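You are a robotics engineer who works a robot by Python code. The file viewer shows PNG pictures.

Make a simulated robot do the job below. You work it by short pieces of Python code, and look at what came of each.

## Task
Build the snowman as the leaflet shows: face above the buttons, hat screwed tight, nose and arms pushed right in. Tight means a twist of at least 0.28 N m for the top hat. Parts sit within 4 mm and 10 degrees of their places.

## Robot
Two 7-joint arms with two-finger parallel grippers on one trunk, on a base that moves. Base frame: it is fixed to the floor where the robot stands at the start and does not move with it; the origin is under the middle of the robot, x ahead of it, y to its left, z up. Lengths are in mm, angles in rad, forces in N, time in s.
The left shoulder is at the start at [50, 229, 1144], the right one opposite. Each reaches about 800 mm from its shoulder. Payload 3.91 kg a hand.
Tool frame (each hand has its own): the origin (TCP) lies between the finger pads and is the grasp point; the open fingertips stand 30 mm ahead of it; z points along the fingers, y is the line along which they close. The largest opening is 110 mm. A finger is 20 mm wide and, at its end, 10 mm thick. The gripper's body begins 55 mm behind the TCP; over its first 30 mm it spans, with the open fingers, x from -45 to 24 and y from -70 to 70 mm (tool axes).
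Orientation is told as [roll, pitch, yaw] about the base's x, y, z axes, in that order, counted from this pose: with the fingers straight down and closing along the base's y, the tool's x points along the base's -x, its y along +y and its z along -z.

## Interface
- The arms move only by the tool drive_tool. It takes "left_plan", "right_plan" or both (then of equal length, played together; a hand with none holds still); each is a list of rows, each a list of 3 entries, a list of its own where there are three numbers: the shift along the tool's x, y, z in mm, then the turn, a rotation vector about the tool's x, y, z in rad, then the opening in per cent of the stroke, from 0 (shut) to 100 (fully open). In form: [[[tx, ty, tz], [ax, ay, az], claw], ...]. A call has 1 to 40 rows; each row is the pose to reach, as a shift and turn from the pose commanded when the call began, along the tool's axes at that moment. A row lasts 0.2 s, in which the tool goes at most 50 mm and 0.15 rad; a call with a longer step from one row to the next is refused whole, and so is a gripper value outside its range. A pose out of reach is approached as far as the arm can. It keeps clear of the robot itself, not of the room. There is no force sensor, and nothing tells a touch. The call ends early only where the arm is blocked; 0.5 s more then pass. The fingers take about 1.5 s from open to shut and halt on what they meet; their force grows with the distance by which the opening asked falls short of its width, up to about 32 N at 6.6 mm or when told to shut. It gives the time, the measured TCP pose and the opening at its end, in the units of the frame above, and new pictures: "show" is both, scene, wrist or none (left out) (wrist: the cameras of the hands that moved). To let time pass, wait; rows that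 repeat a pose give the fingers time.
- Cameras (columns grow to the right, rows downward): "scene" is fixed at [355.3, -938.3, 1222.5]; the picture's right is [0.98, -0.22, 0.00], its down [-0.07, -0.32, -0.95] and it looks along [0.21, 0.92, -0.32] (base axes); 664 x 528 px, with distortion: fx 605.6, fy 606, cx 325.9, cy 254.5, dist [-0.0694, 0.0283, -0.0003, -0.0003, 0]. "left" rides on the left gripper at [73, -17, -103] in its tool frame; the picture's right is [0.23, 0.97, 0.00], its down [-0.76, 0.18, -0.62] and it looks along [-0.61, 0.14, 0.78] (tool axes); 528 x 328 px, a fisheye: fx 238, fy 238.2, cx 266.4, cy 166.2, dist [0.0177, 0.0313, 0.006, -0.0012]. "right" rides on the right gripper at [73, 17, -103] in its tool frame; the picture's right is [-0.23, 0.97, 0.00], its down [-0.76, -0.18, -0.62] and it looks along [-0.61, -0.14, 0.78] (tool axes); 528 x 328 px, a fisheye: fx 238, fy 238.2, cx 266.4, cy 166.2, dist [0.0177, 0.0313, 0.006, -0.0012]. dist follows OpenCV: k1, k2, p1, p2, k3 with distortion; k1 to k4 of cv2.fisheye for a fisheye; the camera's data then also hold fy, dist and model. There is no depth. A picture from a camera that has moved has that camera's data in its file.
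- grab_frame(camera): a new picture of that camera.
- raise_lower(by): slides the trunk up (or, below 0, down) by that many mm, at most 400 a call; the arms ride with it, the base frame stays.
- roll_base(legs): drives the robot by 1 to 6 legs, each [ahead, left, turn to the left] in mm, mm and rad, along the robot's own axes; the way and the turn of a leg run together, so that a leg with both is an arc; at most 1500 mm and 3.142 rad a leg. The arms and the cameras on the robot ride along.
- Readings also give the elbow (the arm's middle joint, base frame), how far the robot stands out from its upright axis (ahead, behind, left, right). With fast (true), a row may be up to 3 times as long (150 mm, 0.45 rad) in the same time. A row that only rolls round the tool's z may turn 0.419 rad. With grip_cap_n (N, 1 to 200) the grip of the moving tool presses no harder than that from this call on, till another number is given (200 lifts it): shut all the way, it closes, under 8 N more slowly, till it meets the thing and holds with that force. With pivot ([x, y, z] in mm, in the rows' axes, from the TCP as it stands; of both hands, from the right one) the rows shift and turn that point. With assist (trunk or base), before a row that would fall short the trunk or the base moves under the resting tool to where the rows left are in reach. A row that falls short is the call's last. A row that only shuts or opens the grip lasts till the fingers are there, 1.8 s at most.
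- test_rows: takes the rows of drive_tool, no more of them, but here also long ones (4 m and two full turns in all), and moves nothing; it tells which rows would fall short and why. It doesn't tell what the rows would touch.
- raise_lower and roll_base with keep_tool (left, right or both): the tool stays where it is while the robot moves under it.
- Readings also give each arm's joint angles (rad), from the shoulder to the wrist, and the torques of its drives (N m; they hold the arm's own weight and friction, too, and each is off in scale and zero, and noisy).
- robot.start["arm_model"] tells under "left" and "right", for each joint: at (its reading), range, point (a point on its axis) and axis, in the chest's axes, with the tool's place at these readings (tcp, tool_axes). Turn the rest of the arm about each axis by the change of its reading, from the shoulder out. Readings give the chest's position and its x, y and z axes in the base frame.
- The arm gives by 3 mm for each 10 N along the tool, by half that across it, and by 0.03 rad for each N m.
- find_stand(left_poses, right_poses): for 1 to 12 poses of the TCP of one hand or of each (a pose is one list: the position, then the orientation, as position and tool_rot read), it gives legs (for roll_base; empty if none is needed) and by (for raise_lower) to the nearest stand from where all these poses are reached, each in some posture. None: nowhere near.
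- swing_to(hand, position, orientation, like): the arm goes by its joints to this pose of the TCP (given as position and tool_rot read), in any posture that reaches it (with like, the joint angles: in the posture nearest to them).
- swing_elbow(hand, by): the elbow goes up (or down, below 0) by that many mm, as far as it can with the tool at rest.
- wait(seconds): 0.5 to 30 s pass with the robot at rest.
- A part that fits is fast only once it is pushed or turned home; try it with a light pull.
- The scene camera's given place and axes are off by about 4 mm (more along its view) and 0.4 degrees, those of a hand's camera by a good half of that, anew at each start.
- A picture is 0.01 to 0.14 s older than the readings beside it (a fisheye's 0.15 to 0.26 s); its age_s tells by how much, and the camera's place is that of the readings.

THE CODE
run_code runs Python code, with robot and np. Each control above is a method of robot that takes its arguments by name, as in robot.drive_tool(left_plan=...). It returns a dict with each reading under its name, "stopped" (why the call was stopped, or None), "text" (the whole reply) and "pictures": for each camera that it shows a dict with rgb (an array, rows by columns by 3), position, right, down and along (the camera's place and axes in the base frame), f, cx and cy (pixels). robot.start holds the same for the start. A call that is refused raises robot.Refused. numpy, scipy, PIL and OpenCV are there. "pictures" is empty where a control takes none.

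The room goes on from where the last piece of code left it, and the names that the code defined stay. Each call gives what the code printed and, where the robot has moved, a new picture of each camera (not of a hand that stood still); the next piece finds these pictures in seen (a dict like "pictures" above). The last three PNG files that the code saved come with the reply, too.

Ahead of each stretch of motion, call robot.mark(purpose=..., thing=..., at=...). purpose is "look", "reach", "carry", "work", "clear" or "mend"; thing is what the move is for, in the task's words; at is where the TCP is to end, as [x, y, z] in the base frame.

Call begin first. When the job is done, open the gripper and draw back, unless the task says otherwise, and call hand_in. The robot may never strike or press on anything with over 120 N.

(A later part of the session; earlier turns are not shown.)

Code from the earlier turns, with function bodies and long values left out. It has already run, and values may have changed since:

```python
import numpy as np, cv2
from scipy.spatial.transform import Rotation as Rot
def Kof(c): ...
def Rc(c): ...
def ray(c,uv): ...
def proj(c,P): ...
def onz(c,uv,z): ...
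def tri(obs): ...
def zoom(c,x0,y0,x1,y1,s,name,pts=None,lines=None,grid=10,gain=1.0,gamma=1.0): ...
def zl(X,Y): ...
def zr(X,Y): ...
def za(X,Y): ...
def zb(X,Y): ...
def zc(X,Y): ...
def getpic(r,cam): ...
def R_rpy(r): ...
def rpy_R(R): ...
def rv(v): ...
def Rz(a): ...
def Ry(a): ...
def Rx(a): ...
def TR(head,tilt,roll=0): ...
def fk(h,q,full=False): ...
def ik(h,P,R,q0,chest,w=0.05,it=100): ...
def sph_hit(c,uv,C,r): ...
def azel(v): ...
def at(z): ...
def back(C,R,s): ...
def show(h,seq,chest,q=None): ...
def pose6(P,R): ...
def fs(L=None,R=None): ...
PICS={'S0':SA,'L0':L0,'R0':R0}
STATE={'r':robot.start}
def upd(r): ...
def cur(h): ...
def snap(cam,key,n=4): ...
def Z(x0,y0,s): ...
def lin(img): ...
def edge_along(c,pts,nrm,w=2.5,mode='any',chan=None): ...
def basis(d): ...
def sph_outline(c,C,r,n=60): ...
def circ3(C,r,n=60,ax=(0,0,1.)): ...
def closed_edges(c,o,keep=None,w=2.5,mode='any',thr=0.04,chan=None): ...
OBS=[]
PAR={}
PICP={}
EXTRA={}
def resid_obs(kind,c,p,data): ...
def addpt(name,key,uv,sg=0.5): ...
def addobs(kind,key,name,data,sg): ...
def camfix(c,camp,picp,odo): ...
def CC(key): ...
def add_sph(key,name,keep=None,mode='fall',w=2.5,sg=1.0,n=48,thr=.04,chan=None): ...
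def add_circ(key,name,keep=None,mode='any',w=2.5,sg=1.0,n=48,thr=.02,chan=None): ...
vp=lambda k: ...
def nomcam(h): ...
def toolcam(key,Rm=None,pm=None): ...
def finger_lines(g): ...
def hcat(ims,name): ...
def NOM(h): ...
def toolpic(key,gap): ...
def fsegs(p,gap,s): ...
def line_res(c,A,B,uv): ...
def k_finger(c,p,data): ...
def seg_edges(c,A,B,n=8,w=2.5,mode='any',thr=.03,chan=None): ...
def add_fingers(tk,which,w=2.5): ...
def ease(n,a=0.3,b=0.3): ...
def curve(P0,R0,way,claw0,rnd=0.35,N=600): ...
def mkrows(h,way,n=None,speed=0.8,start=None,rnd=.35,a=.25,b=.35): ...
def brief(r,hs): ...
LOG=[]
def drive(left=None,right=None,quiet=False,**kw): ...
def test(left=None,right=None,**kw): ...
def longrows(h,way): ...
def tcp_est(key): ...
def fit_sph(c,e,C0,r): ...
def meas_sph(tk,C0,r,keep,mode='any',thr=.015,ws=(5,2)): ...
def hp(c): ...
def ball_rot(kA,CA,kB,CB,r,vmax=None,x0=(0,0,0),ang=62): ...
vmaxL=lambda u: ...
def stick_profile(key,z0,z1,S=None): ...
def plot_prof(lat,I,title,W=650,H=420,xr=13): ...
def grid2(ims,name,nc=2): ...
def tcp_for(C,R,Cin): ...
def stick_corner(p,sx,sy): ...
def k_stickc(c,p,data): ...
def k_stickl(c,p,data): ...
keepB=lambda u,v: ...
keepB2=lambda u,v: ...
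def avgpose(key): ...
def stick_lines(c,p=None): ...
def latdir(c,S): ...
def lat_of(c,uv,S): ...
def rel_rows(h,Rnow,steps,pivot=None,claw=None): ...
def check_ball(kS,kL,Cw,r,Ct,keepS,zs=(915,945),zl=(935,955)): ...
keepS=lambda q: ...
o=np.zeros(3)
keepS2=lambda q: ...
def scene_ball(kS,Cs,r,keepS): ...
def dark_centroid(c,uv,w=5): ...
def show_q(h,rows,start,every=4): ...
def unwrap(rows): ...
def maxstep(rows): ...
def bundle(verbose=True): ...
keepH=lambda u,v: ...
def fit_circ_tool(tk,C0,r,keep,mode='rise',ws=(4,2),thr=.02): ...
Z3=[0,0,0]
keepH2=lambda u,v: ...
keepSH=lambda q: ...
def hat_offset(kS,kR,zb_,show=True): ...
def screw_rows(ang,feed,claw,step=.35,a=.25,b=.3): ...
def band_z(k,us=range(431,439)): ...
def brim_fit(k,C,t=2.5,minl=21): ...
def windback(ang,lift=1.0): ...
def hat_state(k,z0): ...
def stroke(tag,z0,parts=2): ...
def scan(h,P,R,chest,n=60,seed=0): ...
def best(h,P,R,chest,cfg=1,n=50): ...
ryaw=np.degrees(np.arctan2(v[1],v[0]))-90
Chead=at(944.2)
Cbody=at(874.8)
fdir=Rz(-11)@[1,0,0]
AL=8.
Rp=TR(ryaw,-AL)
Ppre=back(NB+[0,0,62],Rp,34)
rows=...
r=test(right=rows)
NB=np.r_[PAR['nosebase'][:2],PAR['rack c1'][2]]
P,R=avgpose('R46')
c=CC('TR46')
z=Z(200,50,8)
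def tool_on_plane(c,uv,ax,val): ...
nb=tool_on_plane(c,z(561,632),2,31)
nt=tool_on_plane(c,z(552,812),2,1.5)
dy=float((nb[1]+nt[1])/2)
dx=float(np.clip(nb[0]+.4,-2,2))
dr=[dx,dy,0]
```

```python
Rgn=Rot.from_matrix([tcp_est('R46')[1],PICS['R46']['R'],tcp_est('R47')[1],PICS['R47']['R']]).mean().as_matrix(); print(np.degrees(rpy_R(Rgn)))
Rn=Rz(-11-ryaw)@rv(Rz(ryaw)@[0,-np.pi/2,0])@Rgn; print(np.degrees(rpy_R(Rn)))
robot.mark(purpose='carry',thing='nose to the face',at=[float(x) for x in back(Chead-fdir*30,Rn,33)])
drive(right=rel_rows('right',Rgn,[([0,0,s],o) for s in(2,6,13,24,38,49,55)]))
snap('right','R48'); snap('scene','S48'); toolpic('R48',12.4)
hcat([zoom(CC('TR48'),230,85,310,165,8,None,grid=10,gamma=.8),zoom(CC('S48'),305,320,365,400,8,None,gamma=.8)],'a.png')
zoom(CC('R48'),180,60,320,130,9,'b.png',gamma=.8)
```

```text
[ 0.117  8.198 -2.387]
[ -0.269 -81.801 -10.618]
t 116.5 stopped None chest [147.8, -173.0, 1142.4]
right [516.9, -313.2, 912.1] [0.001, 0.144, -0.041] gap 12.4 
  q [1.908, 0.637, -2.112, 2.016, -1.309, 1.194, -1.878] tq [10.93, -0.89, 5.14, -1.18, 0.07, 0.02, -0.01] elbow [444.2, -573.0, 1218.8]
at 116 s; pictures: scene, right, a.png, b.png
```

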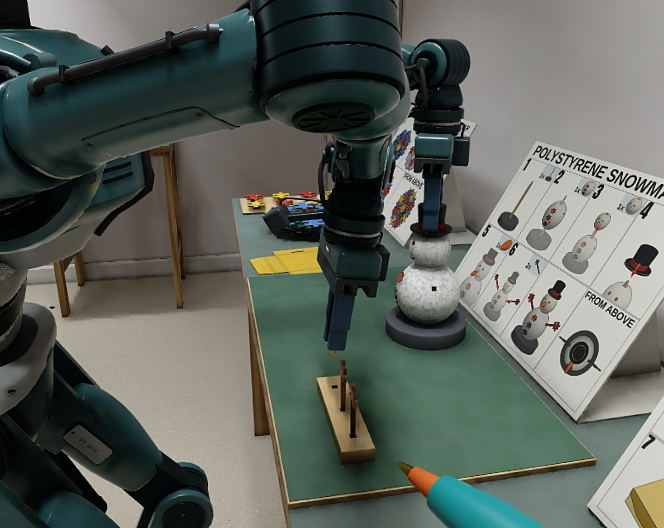

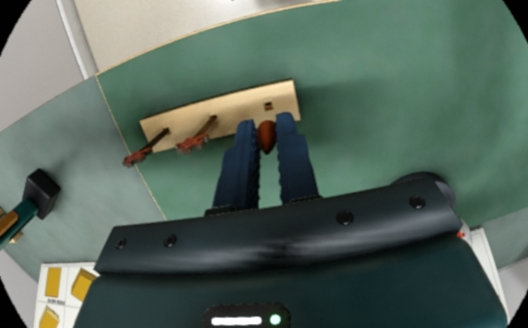

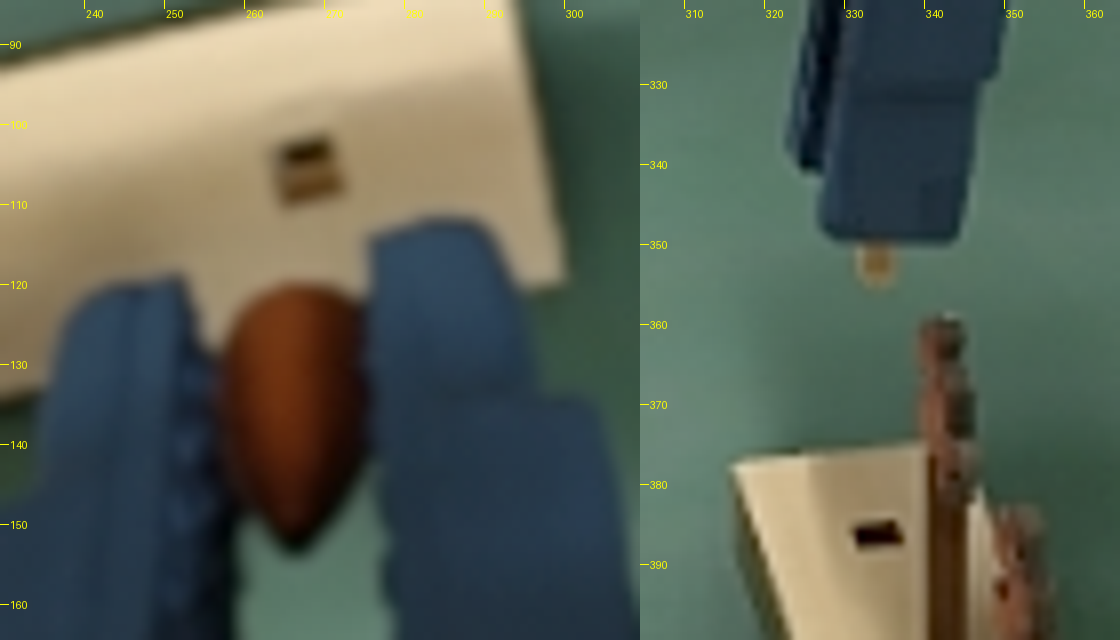

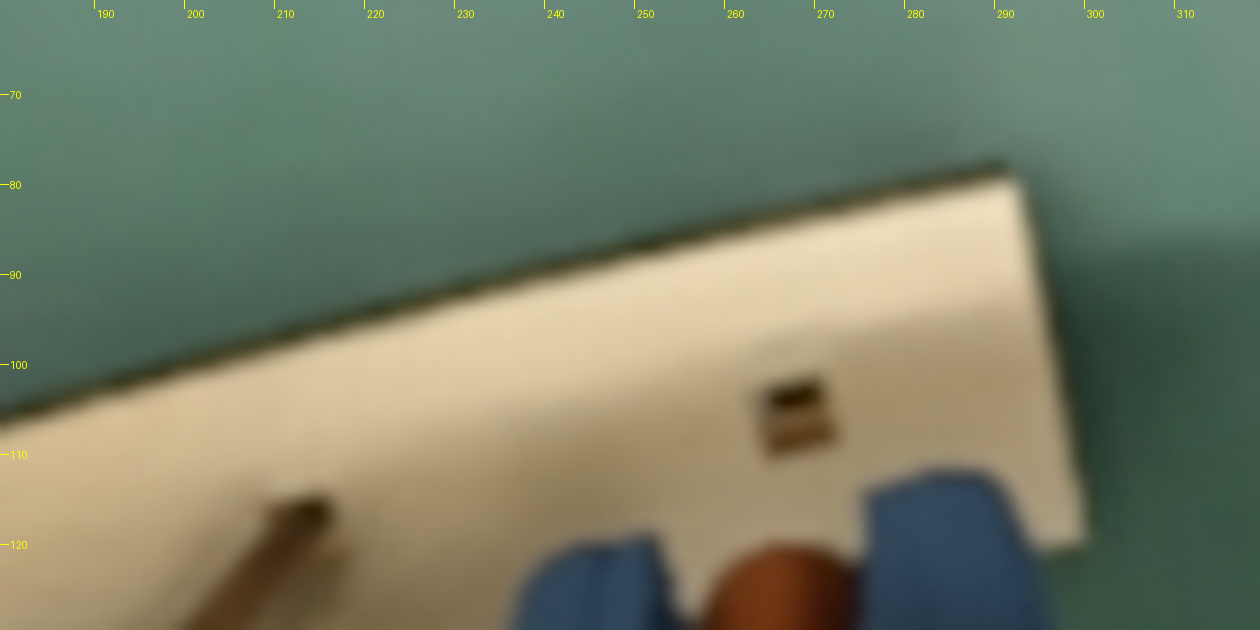

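```python
P,R=avgpose('R48'); c=CC('S48')
tip=tool_on_plane(c,Z(305,320,8)(877-640,278),1,-315.0); print('peg tip',tip,'rack hole',tool_on_plane(c,Z(305,320,8)(877-640,534),2,823.4),Rgn.T@(tip-P))
nax=Rgn.T@[0,0,-1.]; Nbase=np.array([-.6,0,33.5]); Ntip=Nbase+12*nax
Hn=Chead-fdir*29.5
Pn=Hn-fdir*10-Rn@Ntip
Rmid=Rz(-5)@rv(Rz(ryaw)@[0,-.9,0])@Rgn
way=[(np.array([530,-240,965.]),Rmid),(Pn-fdir*40+[0,-5,3],rv([0,.15,0])@Rn),(Pn,Rn)]
rows=mkrows('right',way,start=(P,Rgn),rnd=.5,speed=.75); print(len(rows)); r=test(right=rows)
if 'fall short' not in r['text']:
    drive(right=rows)
    snap('right','R49'); snap('scene','S49'); snap('left','L49'); toolpic('R49',12.4)
    zoom(CC('R49'),205,60,325,170,9,'a.png',gamma=.8)
    zoom(CC('S49'),365,215,455,285,12,'b.png',gamma=.8)
    zoom(CC('L49'),215,0,315,100,10,'c.png',gamma=.9)
```

```text
peg tip [ 512.892 -315.     868.127] rack hole [ 513.007 -314.485  823.4  ] [-2.895 -2.176 43.397]
19
every row is in reach
t 120.6 stopped None chest [148.5, -172.2, 1144.0]
right [604.7, -158.7, 948.0] [-0.001, -1.428, -0.185] gap 12.4 
  q [1.854, -0.297, -2.368, 1.873, -2.478, 1.822, -0.534] tq [10.92, 2.02, 3.06, -1.47, -0.59, 0.86, -0.04] elbow [484.9, -299.5, 1213.2]
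at 121 s; pictures: scene, right, a.png, b.png, c.png
```

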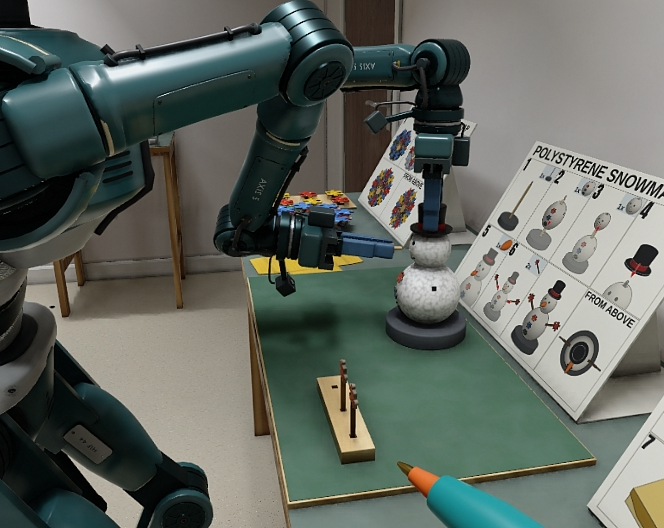

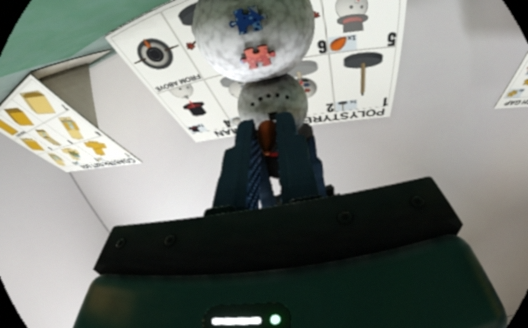

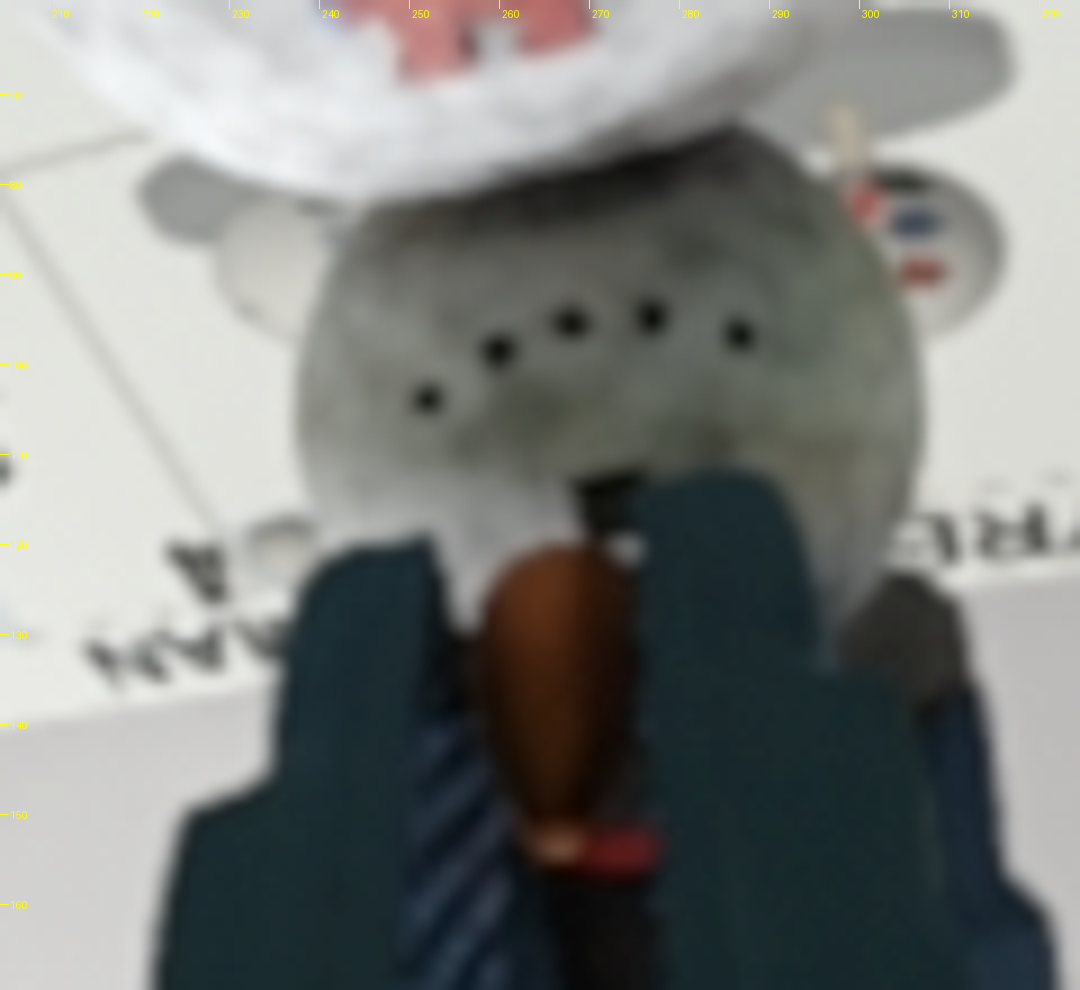

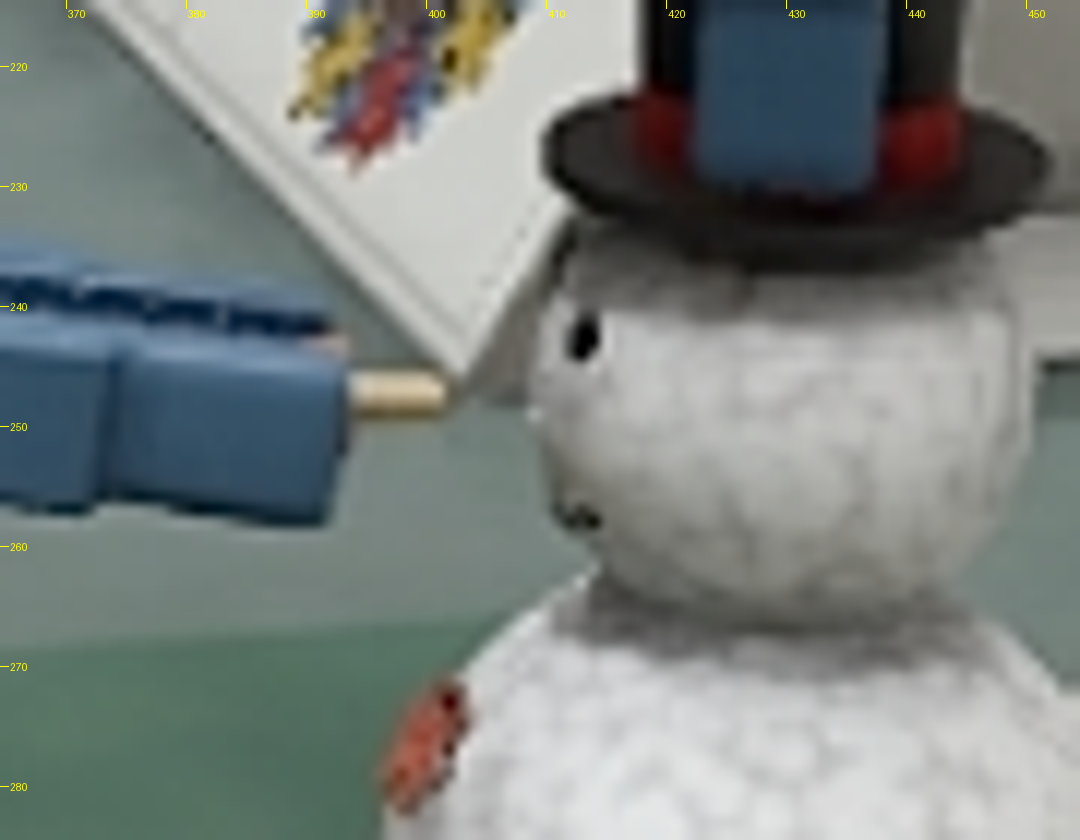

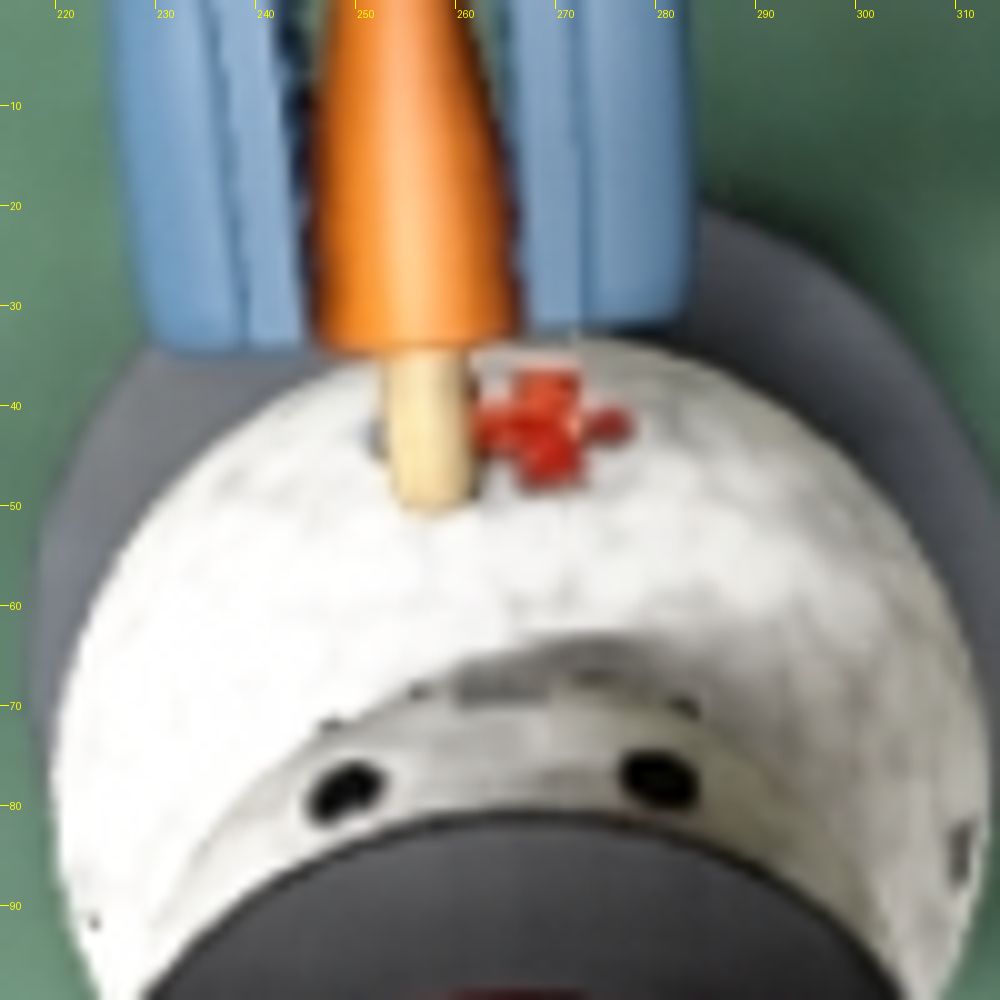

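```python
zL=Z(215,0,10); zS=Z(365,215,12); zR=Z(205,60,9)
for n,uv in {'eyeRs':zL(345,793),'eyeLs':zL(659,781),'noseH':zL(501,690)}.items(): addpt(n,'L49',uv,0.5)
addpt('eyeRs','S49',dark_centroid(PICS['S49'],(413,242.3),3),0.4)
addpt('noseH','R49',zR(614,505),0.7)
z=Z(200,60,7)
PAR['headS']=np.r_[Chead,29.8]
PAR['eyeLs']=sph_hit(CC('L49'),zL(659,781),Chead,30.)
PAR['holeR2']=PAR['holeR'].copy(); OBS.append(('pt','S49','holeR2',dark_centroid(PICS['S49'],(433.5,288.3),4),.4))
PAR['holeL']=sph_hit(CC('L49'),zL(961,853),Cbody,47.3); OBS.append(('pt','L49','holeL',zL(961,853),.7))
PAR['bodyS2']=np.r_[Cbody,47.3]
def ex_snow(g):
    H=g['headS'][:3]; B=g['bodyS2'][:3]
    return np.r_[(H[:2]-B[:2])/.3,(H[2]-B[2]-69.5)/.7,(g['headS'][3]-29.8)/.15,(g['bodyS2'][3]-47.3)/.15,
      (np.linalg.norm(g['eyeRs']-H)-30)/.3,(np.linalg.norm(g['eyeLs']-H)-30)/.3,(np.linalg.norm(g['noseH']-H)-29.8)/.3,(g['noseH'][2]-H[2])/.3,(g['eyeLs'][2]-g['eyeRs'][2])/.3,
      (np.linalg.norm(g['holeR2']-B)-47.1)/.3,(np.linalg.norm(g['holeL']-B)-47.1)/.3,(g['holeL'][2]-g['holeR2'][2])/.3,(g['holeL']+g['holeR2']-2*B)[:2]/.6,
      ((g['eyeRs']+g['eyeLs']-2*H)[:2]@np.array([-(g['noseH']-H)[1],(g['noseH']-H)[0]]))/30/.5]
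EXTRA['snow']=ex_snow
bundle(False)
for w in(4,2):
    add_sph('S49','headS',lambda u,v:238<v<263 and not(u<416 and v>254),w=min(w,2),n=48,mode='any',thr=.02)
    add_sph('S49','bodyS2',lambda u,v:(v<312 and v>267 and not(u<402 and v>270)),w=min(w,2),n=60,mode='any',thr=.02)
    add_sph('L49','bodyS2',lambda u,v:v<95 and not 245<u<290,w=w,n=60,mode='fall',thr=.02)
    add_sph('R49','headS',lambda u,v:82<v<118,w=w,n=60,mode='rise',thr=.02)
    bundle(['headS','bodyS2','noseH','holeR2','holeL'] if w==2 else False)
Chead=PAR['headS'][:3].copy(); Cbody=PAR['bodyS2'][:3].copy(); SX=np.r_[(Chead+Cbody)[:2]/2,0]
print('nose az',azel(PAR['noseH']-Chead),'eyes',azel(PAR['eyeLs']-Chead),azel(PAR['eyeRs']-Chead),'arm holes',azel(PAR['holeR2']-Cbody),azel(PAR['holeL']-Cbody))
tipP,res=tri([(CC('L49'),zL(432,507)),(CC('S49'),zS(444,396))]); baseP,res2=tri([(CC('L49'),zL(424,345)),(CC('S49'),zS(335,393))]); print(tipP,res,baseP,res2)
P,R=tcp_est('R49'); print('kinematic tip',P+R@Ntip,'axis',R@nax,azel(R@nax),PICP['R49'])
F=Rz(azel(Chead-PAR['noseH'])[0]); print('tip rel hole (along,left,up)',F.T@(tipP-PAR['noseH']),F.T@(P+R@Ntip-PAR['noseH']))
```

```text
scene [ 3.8  2.6 -2.4 -4.   1.7  5. ] +- [2.3 2.  2.1 2.  2.4 2.9]
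left [-0.8 -0.  -0.6  3.9  4.4 -2.4] +- [0.3 0.5 0.5 2.3 1.9 1.2]
right [-1.3 -0.5  1.1  3.8  4.   2.2] +- [0.4 0.6 0.6 2.9 2.2 1.6]
odo [ 1.4 -2.3 -2.8] +- [1.2 1.  2.6]
headS      [ 689.9 -172.2  944.6   29.7] +- [0.6 0.6 0.7 0.1]
bodyS2     [ 690.  -172.2  875.    47.3] +- [0.6 0.6 0.8 0.1]
noseH      [ 660.7 -166.3  944.6] +- [0.6 0.6 0.7]
holeR2     [ 681.7 -213.1  896.7] +- [0.7 0.7 0.8]
holeL      [ 698.3 -131.2  896.7] +- [0.9 0.8 0.8]
  big resid R1 screw tip 0.88
  big resid S0 head 1.07
  big resid S49 headS 0.95
  big resid S49 bodyS2 0.9
nose az [168.533  -0.082] eyes [146.505  21.247] [-169.44    21.218] arm holes [-101.459   27.47 ] [78.594 27.483]
[ 647.318 -167.907  944.912] [array([-0.1,  1.3]), array([-0.7,  0.1])] [ 635.329 -165.247  945.525] [array([-0. ,  0.2]), array([-0.1,  0. ])]
kinematic tip [ 648.758 -167.215  944.275] axis [ 0.982 -0.189  0.   ] [-10.912   0.027] [-0.232 -0.476 -0.257  0.03   0.275 -0.266]
tip rel hole (along,left,up) [-12.784  -4.231   0.331] [-11.51   -3.266  -0.306]
at 121 s; pictures: none, as the robot has not moved
```

```python
psi=-11.45; F=Rz(psi); fdir=F[:,0]
w=np.array([0,0,np.radians(-.5)])
drive(right=rel_rows('right',R,[(F@[2,1.8,0],w*.5),(F@[5.5,3.5,0],w),(F@[8.5,3.8,0],w)],pivot=Ntip))
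snap('right','R50'); snap('scene','S50'); snap('left','L50')
hcat([zoom(CC('L50'),235,25,295,95,11,None,gamma=1.1),zoom(CC('S50'),385,225,430,270,16,None,gamma=1,grid=5,pts=proj(CC('S50'),[PAR['noseH']-fdir*s for s in(0,4,8,12,16)]))],'a.png')
zoom(CC('R50'),235,85,305,160,10,'b.png',gamma=.7)
```

```text
t 121.5 stopped None chest [148.4, -172.1, 1144.1]
right [615.0, -157.0, 948.7] [-0.006, -1.429, -0.191] gap 12.4 
  q [1.852, -0.297, -2.374, 1.834, -2.478, 1.796, -0.552] tq [10.78, 1.78, 3.08, -1.79, -0.56, 0.78, -0.05] elbow [482.9, -299.7, 1208.2]
at 122 s; pictures: scene, right, a.png, b.png
```

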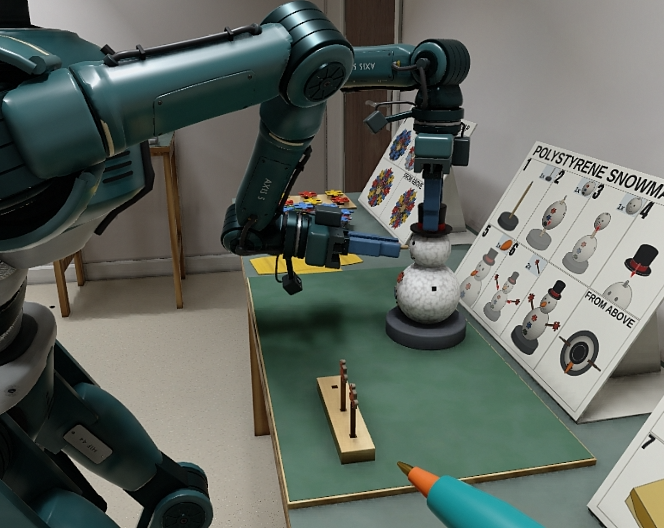

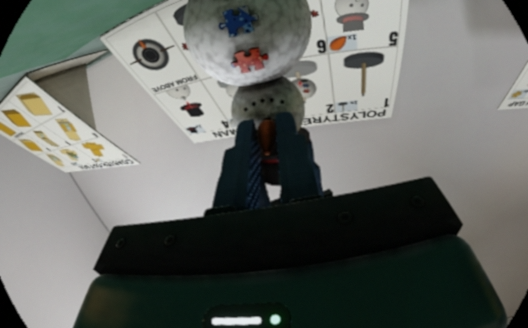

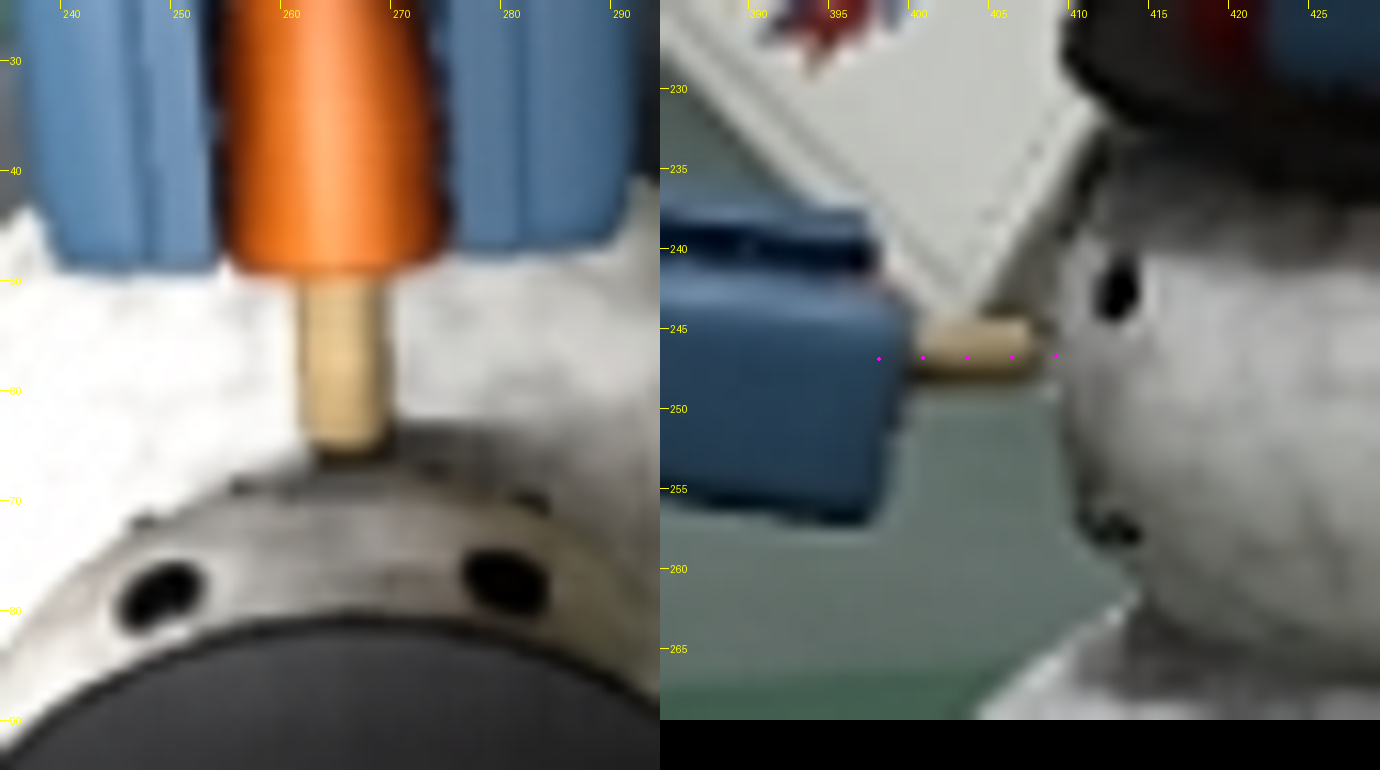

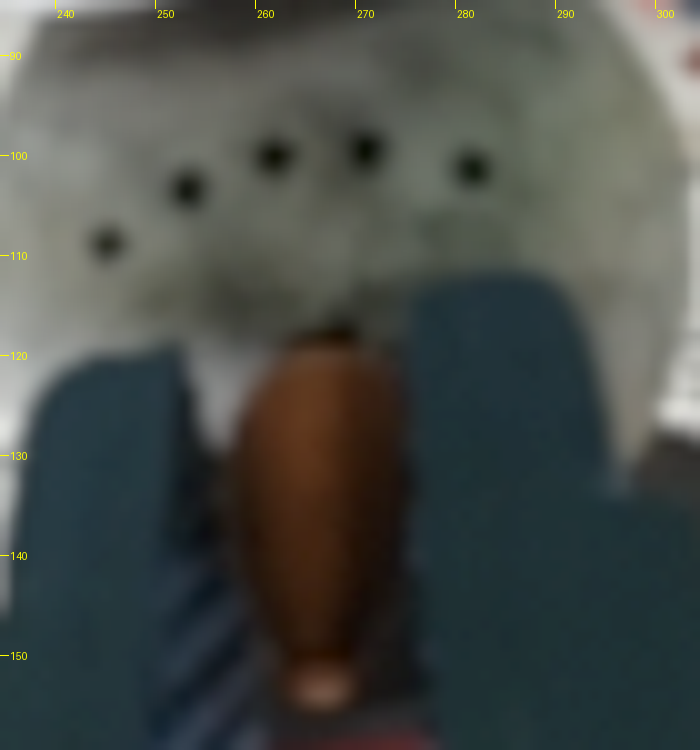

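```python
robot.mark(purpose='work',thing='push the nose right in',at=[float(x) for x in cur('right')[0]+fdir*15])
R=avgpose('R50')[1]
drive(right=rel_rows('right',R,[(F@[.6,-.8,-.3],o),(F@[2,-.8,-.3],o),(F@[4,-.8,-.3],o),(F@[6.5,-.8,-.3],o),(F@[9,-.8,-.3],o)]))
print('left',STATE['r']['left_position'],STATE['r']['left_joint torques'])
def nose_views(n):
    snap('right',f'R{n}'); snap('scene',f'S{n}'); snap('left',f'L{n}')
    hcat([zoom(CC(f'L{n}'),235,25,295,95,9,None,gamma=1.1),zoom(CC(f'S{n}'),385,225,430,270,14,None,grid=5),zoom(CC(f'R{n}'),240,90,295,160,9,None,gamma=.7)],'a.png')
nose_views(51)
```

```text
t 122.8 stopped None chest [148.5, -172.1, 1144.1]
right [624.0, -159.9, 948.2] [-0.006, -1.429, -0.192] gap 12.4 
  q [1.855, -0.286, -2.384, 1.82, -2.487, 1.772, -0.559] tq [11.89, 2.69, 3.09, -1.7, -0.63, 0.81, -0.03] elbow [485.7, -303.3, 1211.9]
left [689.6, -172.7, 1007.8] [15.29, -0.03, 4.87, -1.73, 0.08, 0.3, -0.11]
at 123 s; pictures: scene, right, a.png
```

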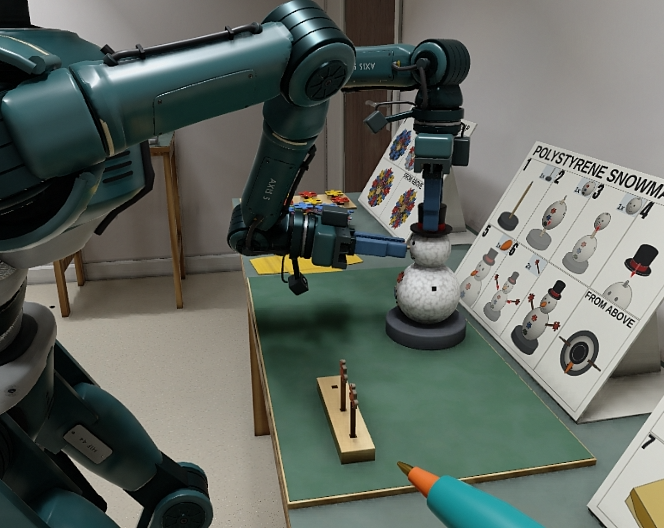

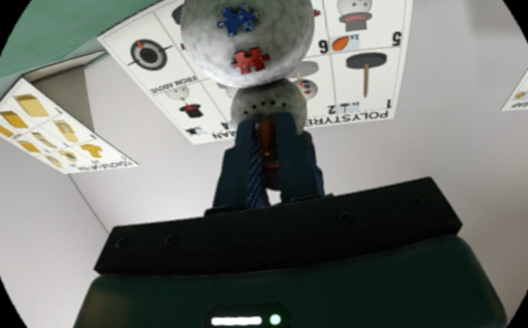

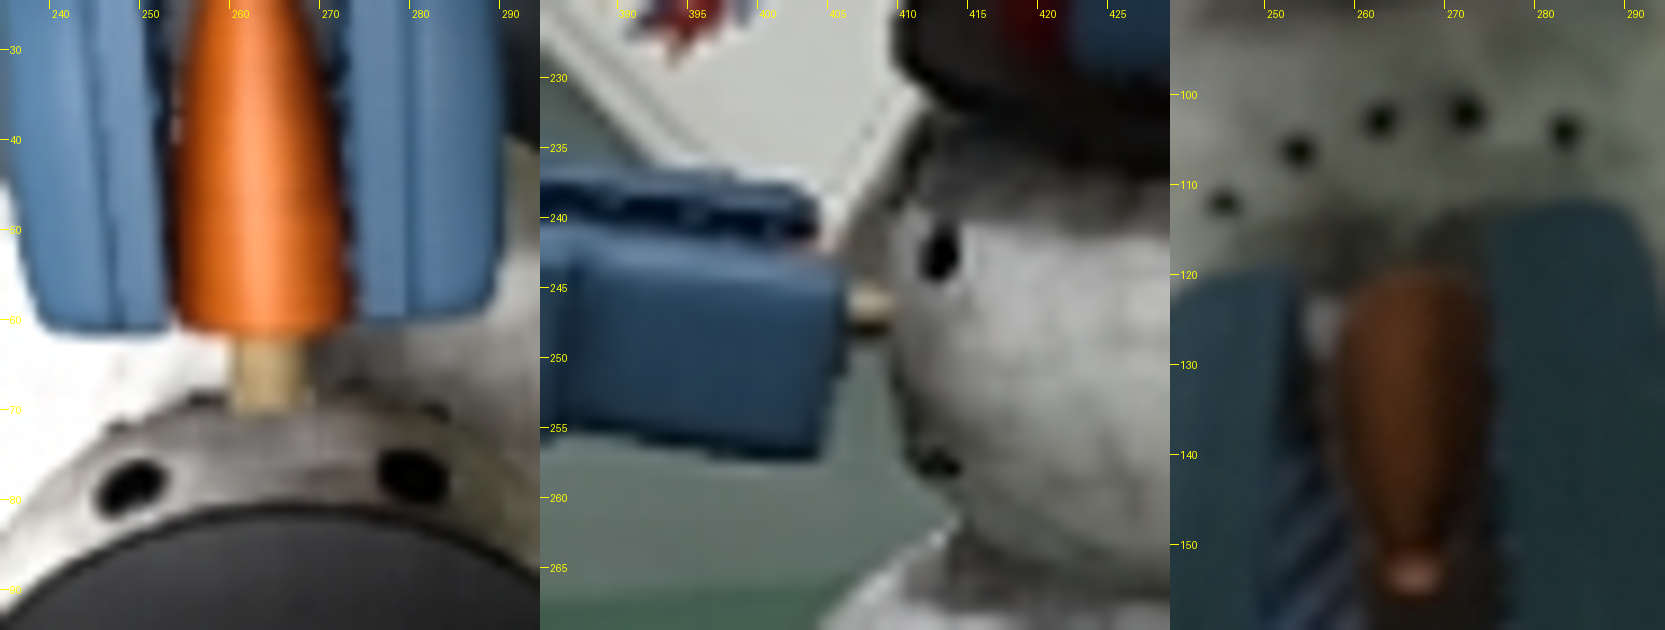

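```python
drive(right=rel_rows('right',R,[(F@[s,0,0],o) for s in(2,4.5,7,9)]))
print('left',STATE['r']['left_position'],STATE['r']['left_joint torques'])
nose_views(52)
```

```text
t 123.7 stopped None chest [148.0, -172.1, 1144.1]
right [627.0, -162.3, 948.9] [-0.009, -1.424, -0.186] gap 12.4 
  q [1.857, -0.281, -2.389, 1.812, -2.491, 1.754, -0.564] tq [13.93, 4.5, 2.41, -3.74, -1.04, 1.03, -0.07] elbow [483.6, -303.6, 1213.1]
left [689.8, -172.7, 1007.8] [14.61, 0.11, 5.33, -0.83, 0.36, 0.31, -0.08]
at 124 s; pictures: scene, right, a.png
```

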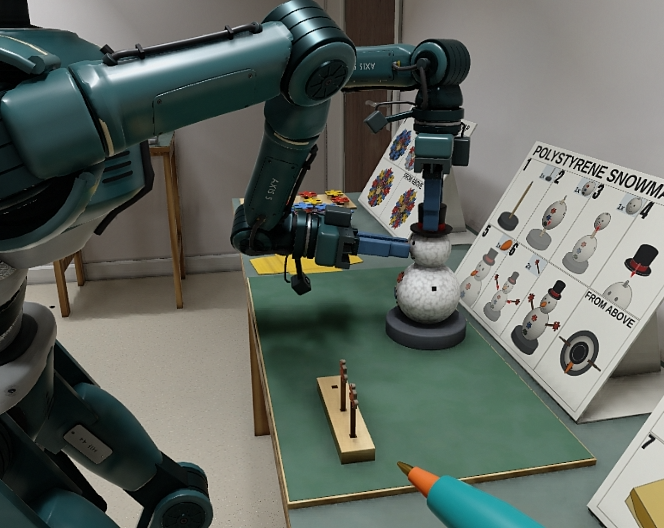

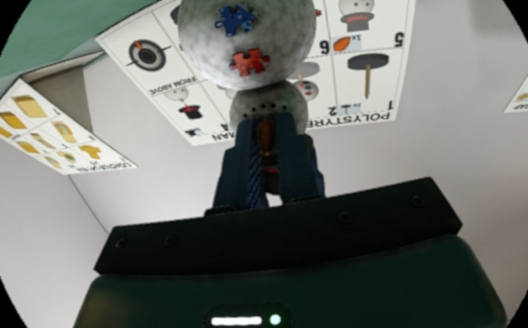

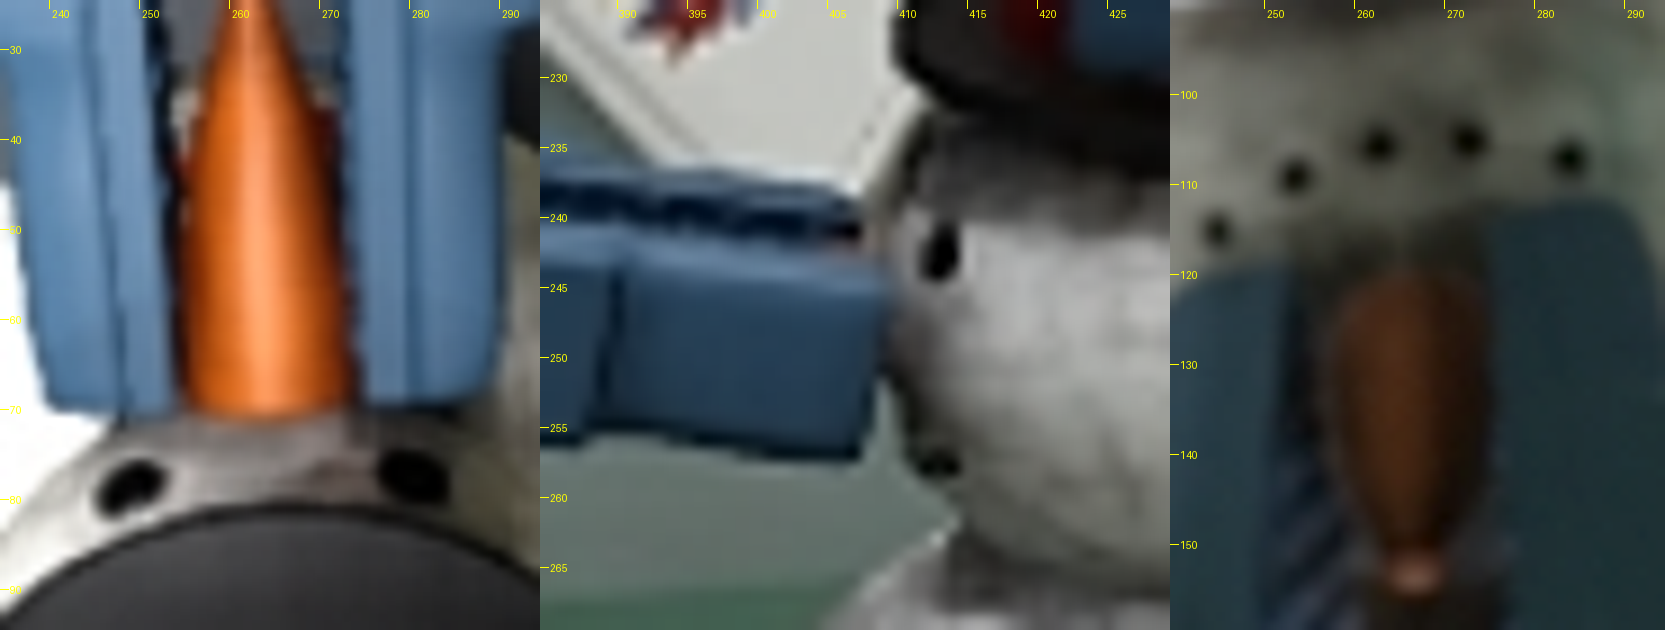

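```python
def force_est(h,r1,r0,pt=(0,0,35)):
    q=np.array(r1[h+'_joint angles']); p,Q,pts,axs=fk(h,q,True); X=p+Q@pt
    J=np.cross(axs,X-pts)/1000; dt=np.array(r1[h+'_joint torques'])-np.array(r0[h+'_joint torques']); W=1/np.array([.5,.5,.35,.35,.1,.1,.05])
    return np.linalg.lstsq(J*W[:,None],dt*W,rcond=None)[0]
print('force on the nose (along,left,up)',F.T@force_est('right',LOG[-1],LOG[-3]),F.T@force_est('right',LOG[-2],LOG[-3]))
def track(kA,kB,box,srch=14):
    x0,y0,x1,y1=box; up=8
    A=cv2.resize(PICS[kA]['rgb'][y0:y1,x0:x1].astype(np.float32),None,fx=up,fy=up,interpolation=cv2.INTER_CUBIC)
    ya=max(0,y0-srch); B=cv2.resize(PICS[kB]['rgb'][ya:y1+srch,x0-srch:x1+srch].astype(np.float32),None,fx=up,fy=up,interpolation=cv2.INTER_CUBIC)
    m=cv2.matchTemplate(B,A,cv2.TM_CCOEFF_NORMED); j,i=np.unravel_index(m.argmax(),m.shape); return np.array([i/up-srch,j/up-(y0-ya)]),round(float(m.max()),2)
print('scene, hand',track('S50','S51',(335,225,385,262)),track('S51','S52',(340,225,390,262)),'snowman',track('S51','S52',(412,236,450,300)))
c=CC('L52'); print('seated base top edge',proj(c,[PAR['noseH']+[0,0,6.8]-fdir*s for s in(0,1,2,3)]))
I=lin(PICS['L52']['rgb']); print(np.round((I[64:76,262:267,0]-I[64:76,262:267,2]).mean(1),2))
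I=lin(PICS['L51']['rgb']); print(np.round((I[56:68,256:259,0]-I[56:68,256:259,2]).mean(1),2))
zoom(CC('L52'),240,50,290,90,22,'a.png',grid=5)
```

```text
force on the nose (along,left,up) [7.868 1.248 1.268] [1.073 0.099 0.334]
scene, hand (array([6.125, 0.25 ]), 0.91) (array([2.75 , 0.125]), 0.94) snowman (array([0., 0.]), 1.0)
seated base top edge [[265.059  72.227]
 [264.99   70.843]
 [264.921  69.453]
 [264.852  68.059]]
[0.6  0.61 0.62 0.62 0.62 0.61 0.53 0.36 0.18 0.08 0.04 0.04]
[0.61 0.61 0.61 0.58 0.52 0.37 0.2  0.07 0.02 0.01 0.01 0.02]
at 124 s; pictures: a.png
```

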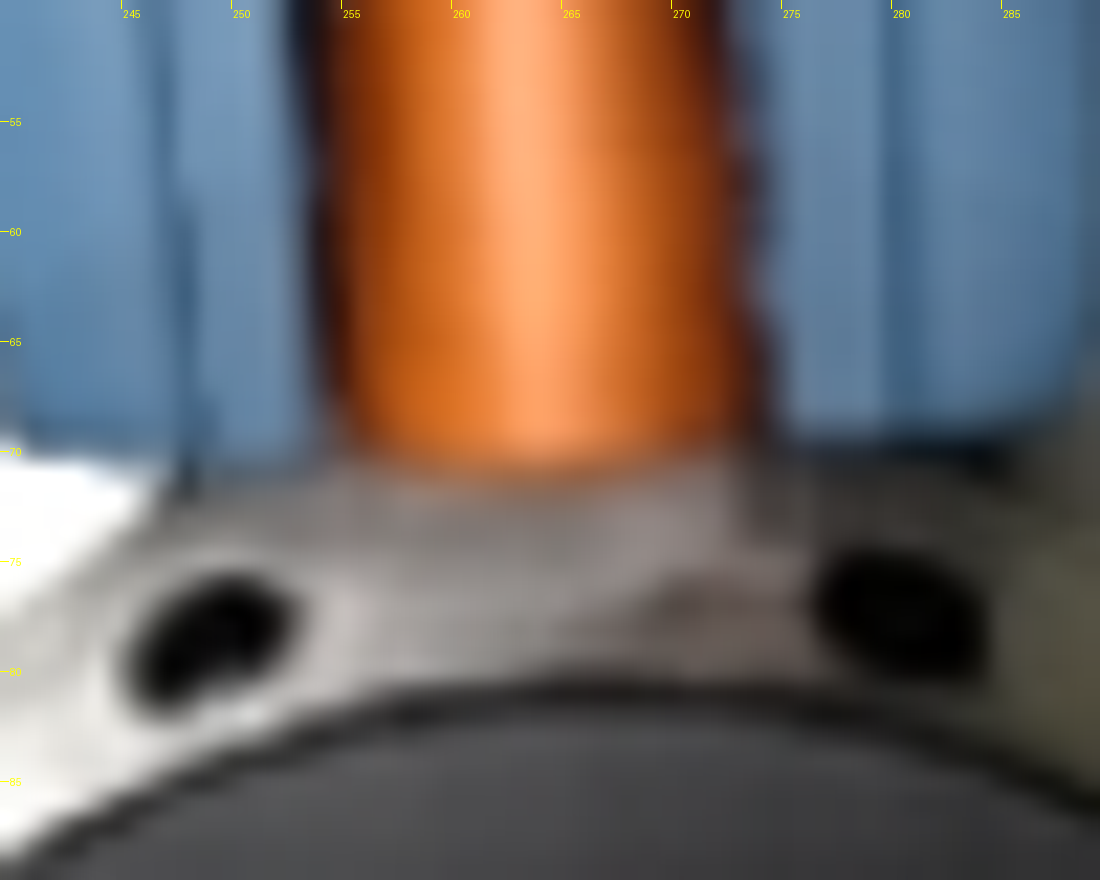

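```python
def settle(s=.5):
    r=upd(robot.wait(seconds=s)); LOG.append({k:v for k,v in r.items() if k!='pictures'}); return r
r=settle(); brief(r,['right'])
nose_views(53)
print('scene hand',track('S52','S53',(340,225,390,262)),'left',track('L52','L53',(240,40,290,66)),'right',track('R52','R53',(240,100,290,112)))
print('force',F.T@force_est('right',LOG[-1],LOG[-4]))
I=lin(PICS['L53']['rgb']); print(np.round((I[64:76,262:267,0]-I[64:76,262:267,2]).mean(1),2))
```

```text
t 124.2 stopped None chest [148.0, -172.2, 1144.1]
right [628.1, -160.9, 948.5] [-0.011, -1.426, -0.186] gap 12.4 
  q [1.855, -0.283, -2.389, 1.806, -2.491, 1.754, -0.565] tq [12.73, 3.69, 2.58, -3.8, -1.14, 0.64, -0.03] elbow [484.3, -303.7, 1215.5]
scene hand (array([0.25, 0.  ]), 0.99) left (array([0., 0.]), 1.0) right (array([0., 0.]), 1.0)
force [ 7.844  2.576 -0.128]
[0.61 0.62 0.63 0.63 0.63 0.62 0.53 0.36 0.18 0.08 0.05 0.04]
at 124 s; pictures: scene, a.png
```

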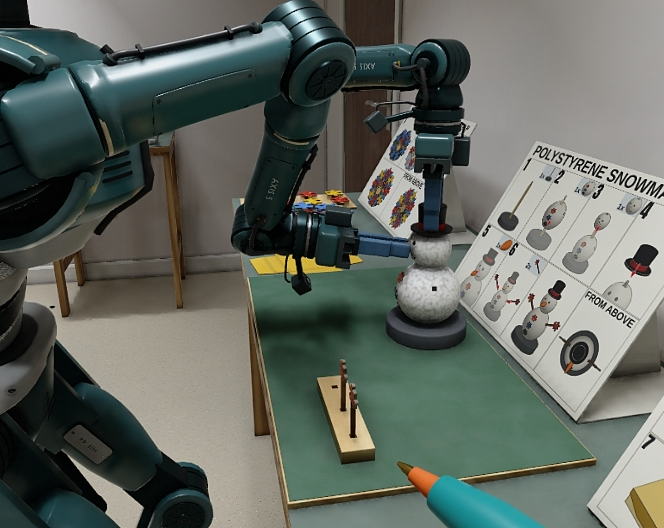

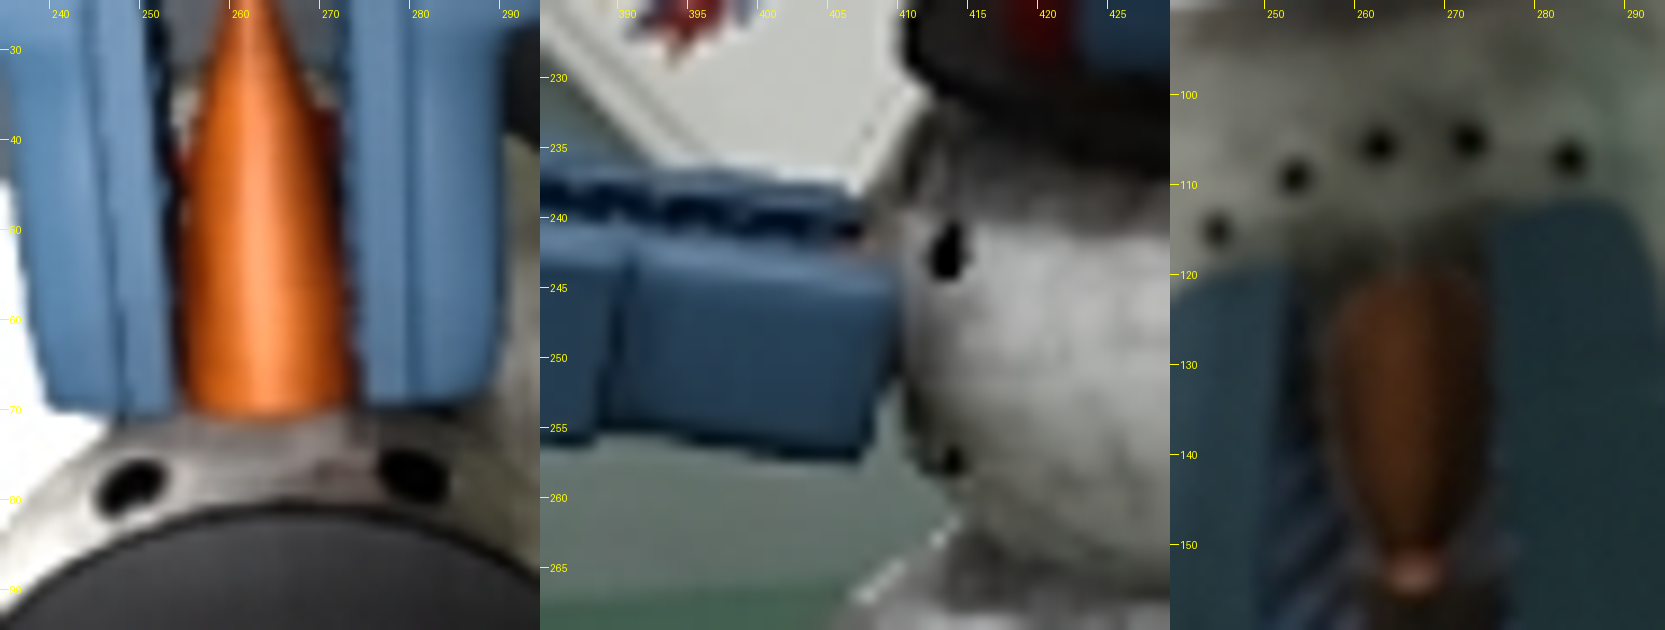

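```python
def base_edge(k):
    I=lin(PICS[k]['rgb']); p=(I[58:78,262:267,0]-I[58:78,262:267,2]).mean(1); i=np.argmax(p<.33); return round(58+i-1+(p[i-1]-.33)/(p[i-1]-p[i]),2)
drive(right=rel_rows('right',R,[(F@[s,0,0],o) for s in(1.5,3,3)]))
print('force',F.T@force_est('right',LOG[-1],LOG[-5]))
nose_views(54)
for k in('L53','L54'): print(k,base_edge(k),dark_centroid(PICS[k],(249,79),5),dark_centroid(PICS[k],(280.4,77.6),5))
print('scene head',track('S51','S54',(412,236,450,262)),'stand',track('S51','S54',(400,325,468,352)))
```

```text
t 124.9 stopped None chest [147.8, -172.4, 1143.1]
right [629.8, -160.9, 947.9] [-0.011, -1.427, -0.182] gap 12.3 
  q [1.857, -0.281, -2.391, 1.806, -2.494, 1.749, -0.565] tq [13.53, 5.56, 1.43, -4.94, -0.93, 0.64, -0.01] elbow [483.8, -304.9, 1213.3]
force [13.21   1.877 -1.293]
L53 71.17 [249.702  79.213] [280.265  78.326]
L54 71.16 [249.726  79.221] [280.316  78.299]
scene head (array([ 1.25, -0.25]), 0.99) stand (array([ 1.   , -0.125]), 0.99)
at 125 s; pictures: scene, a.png
```

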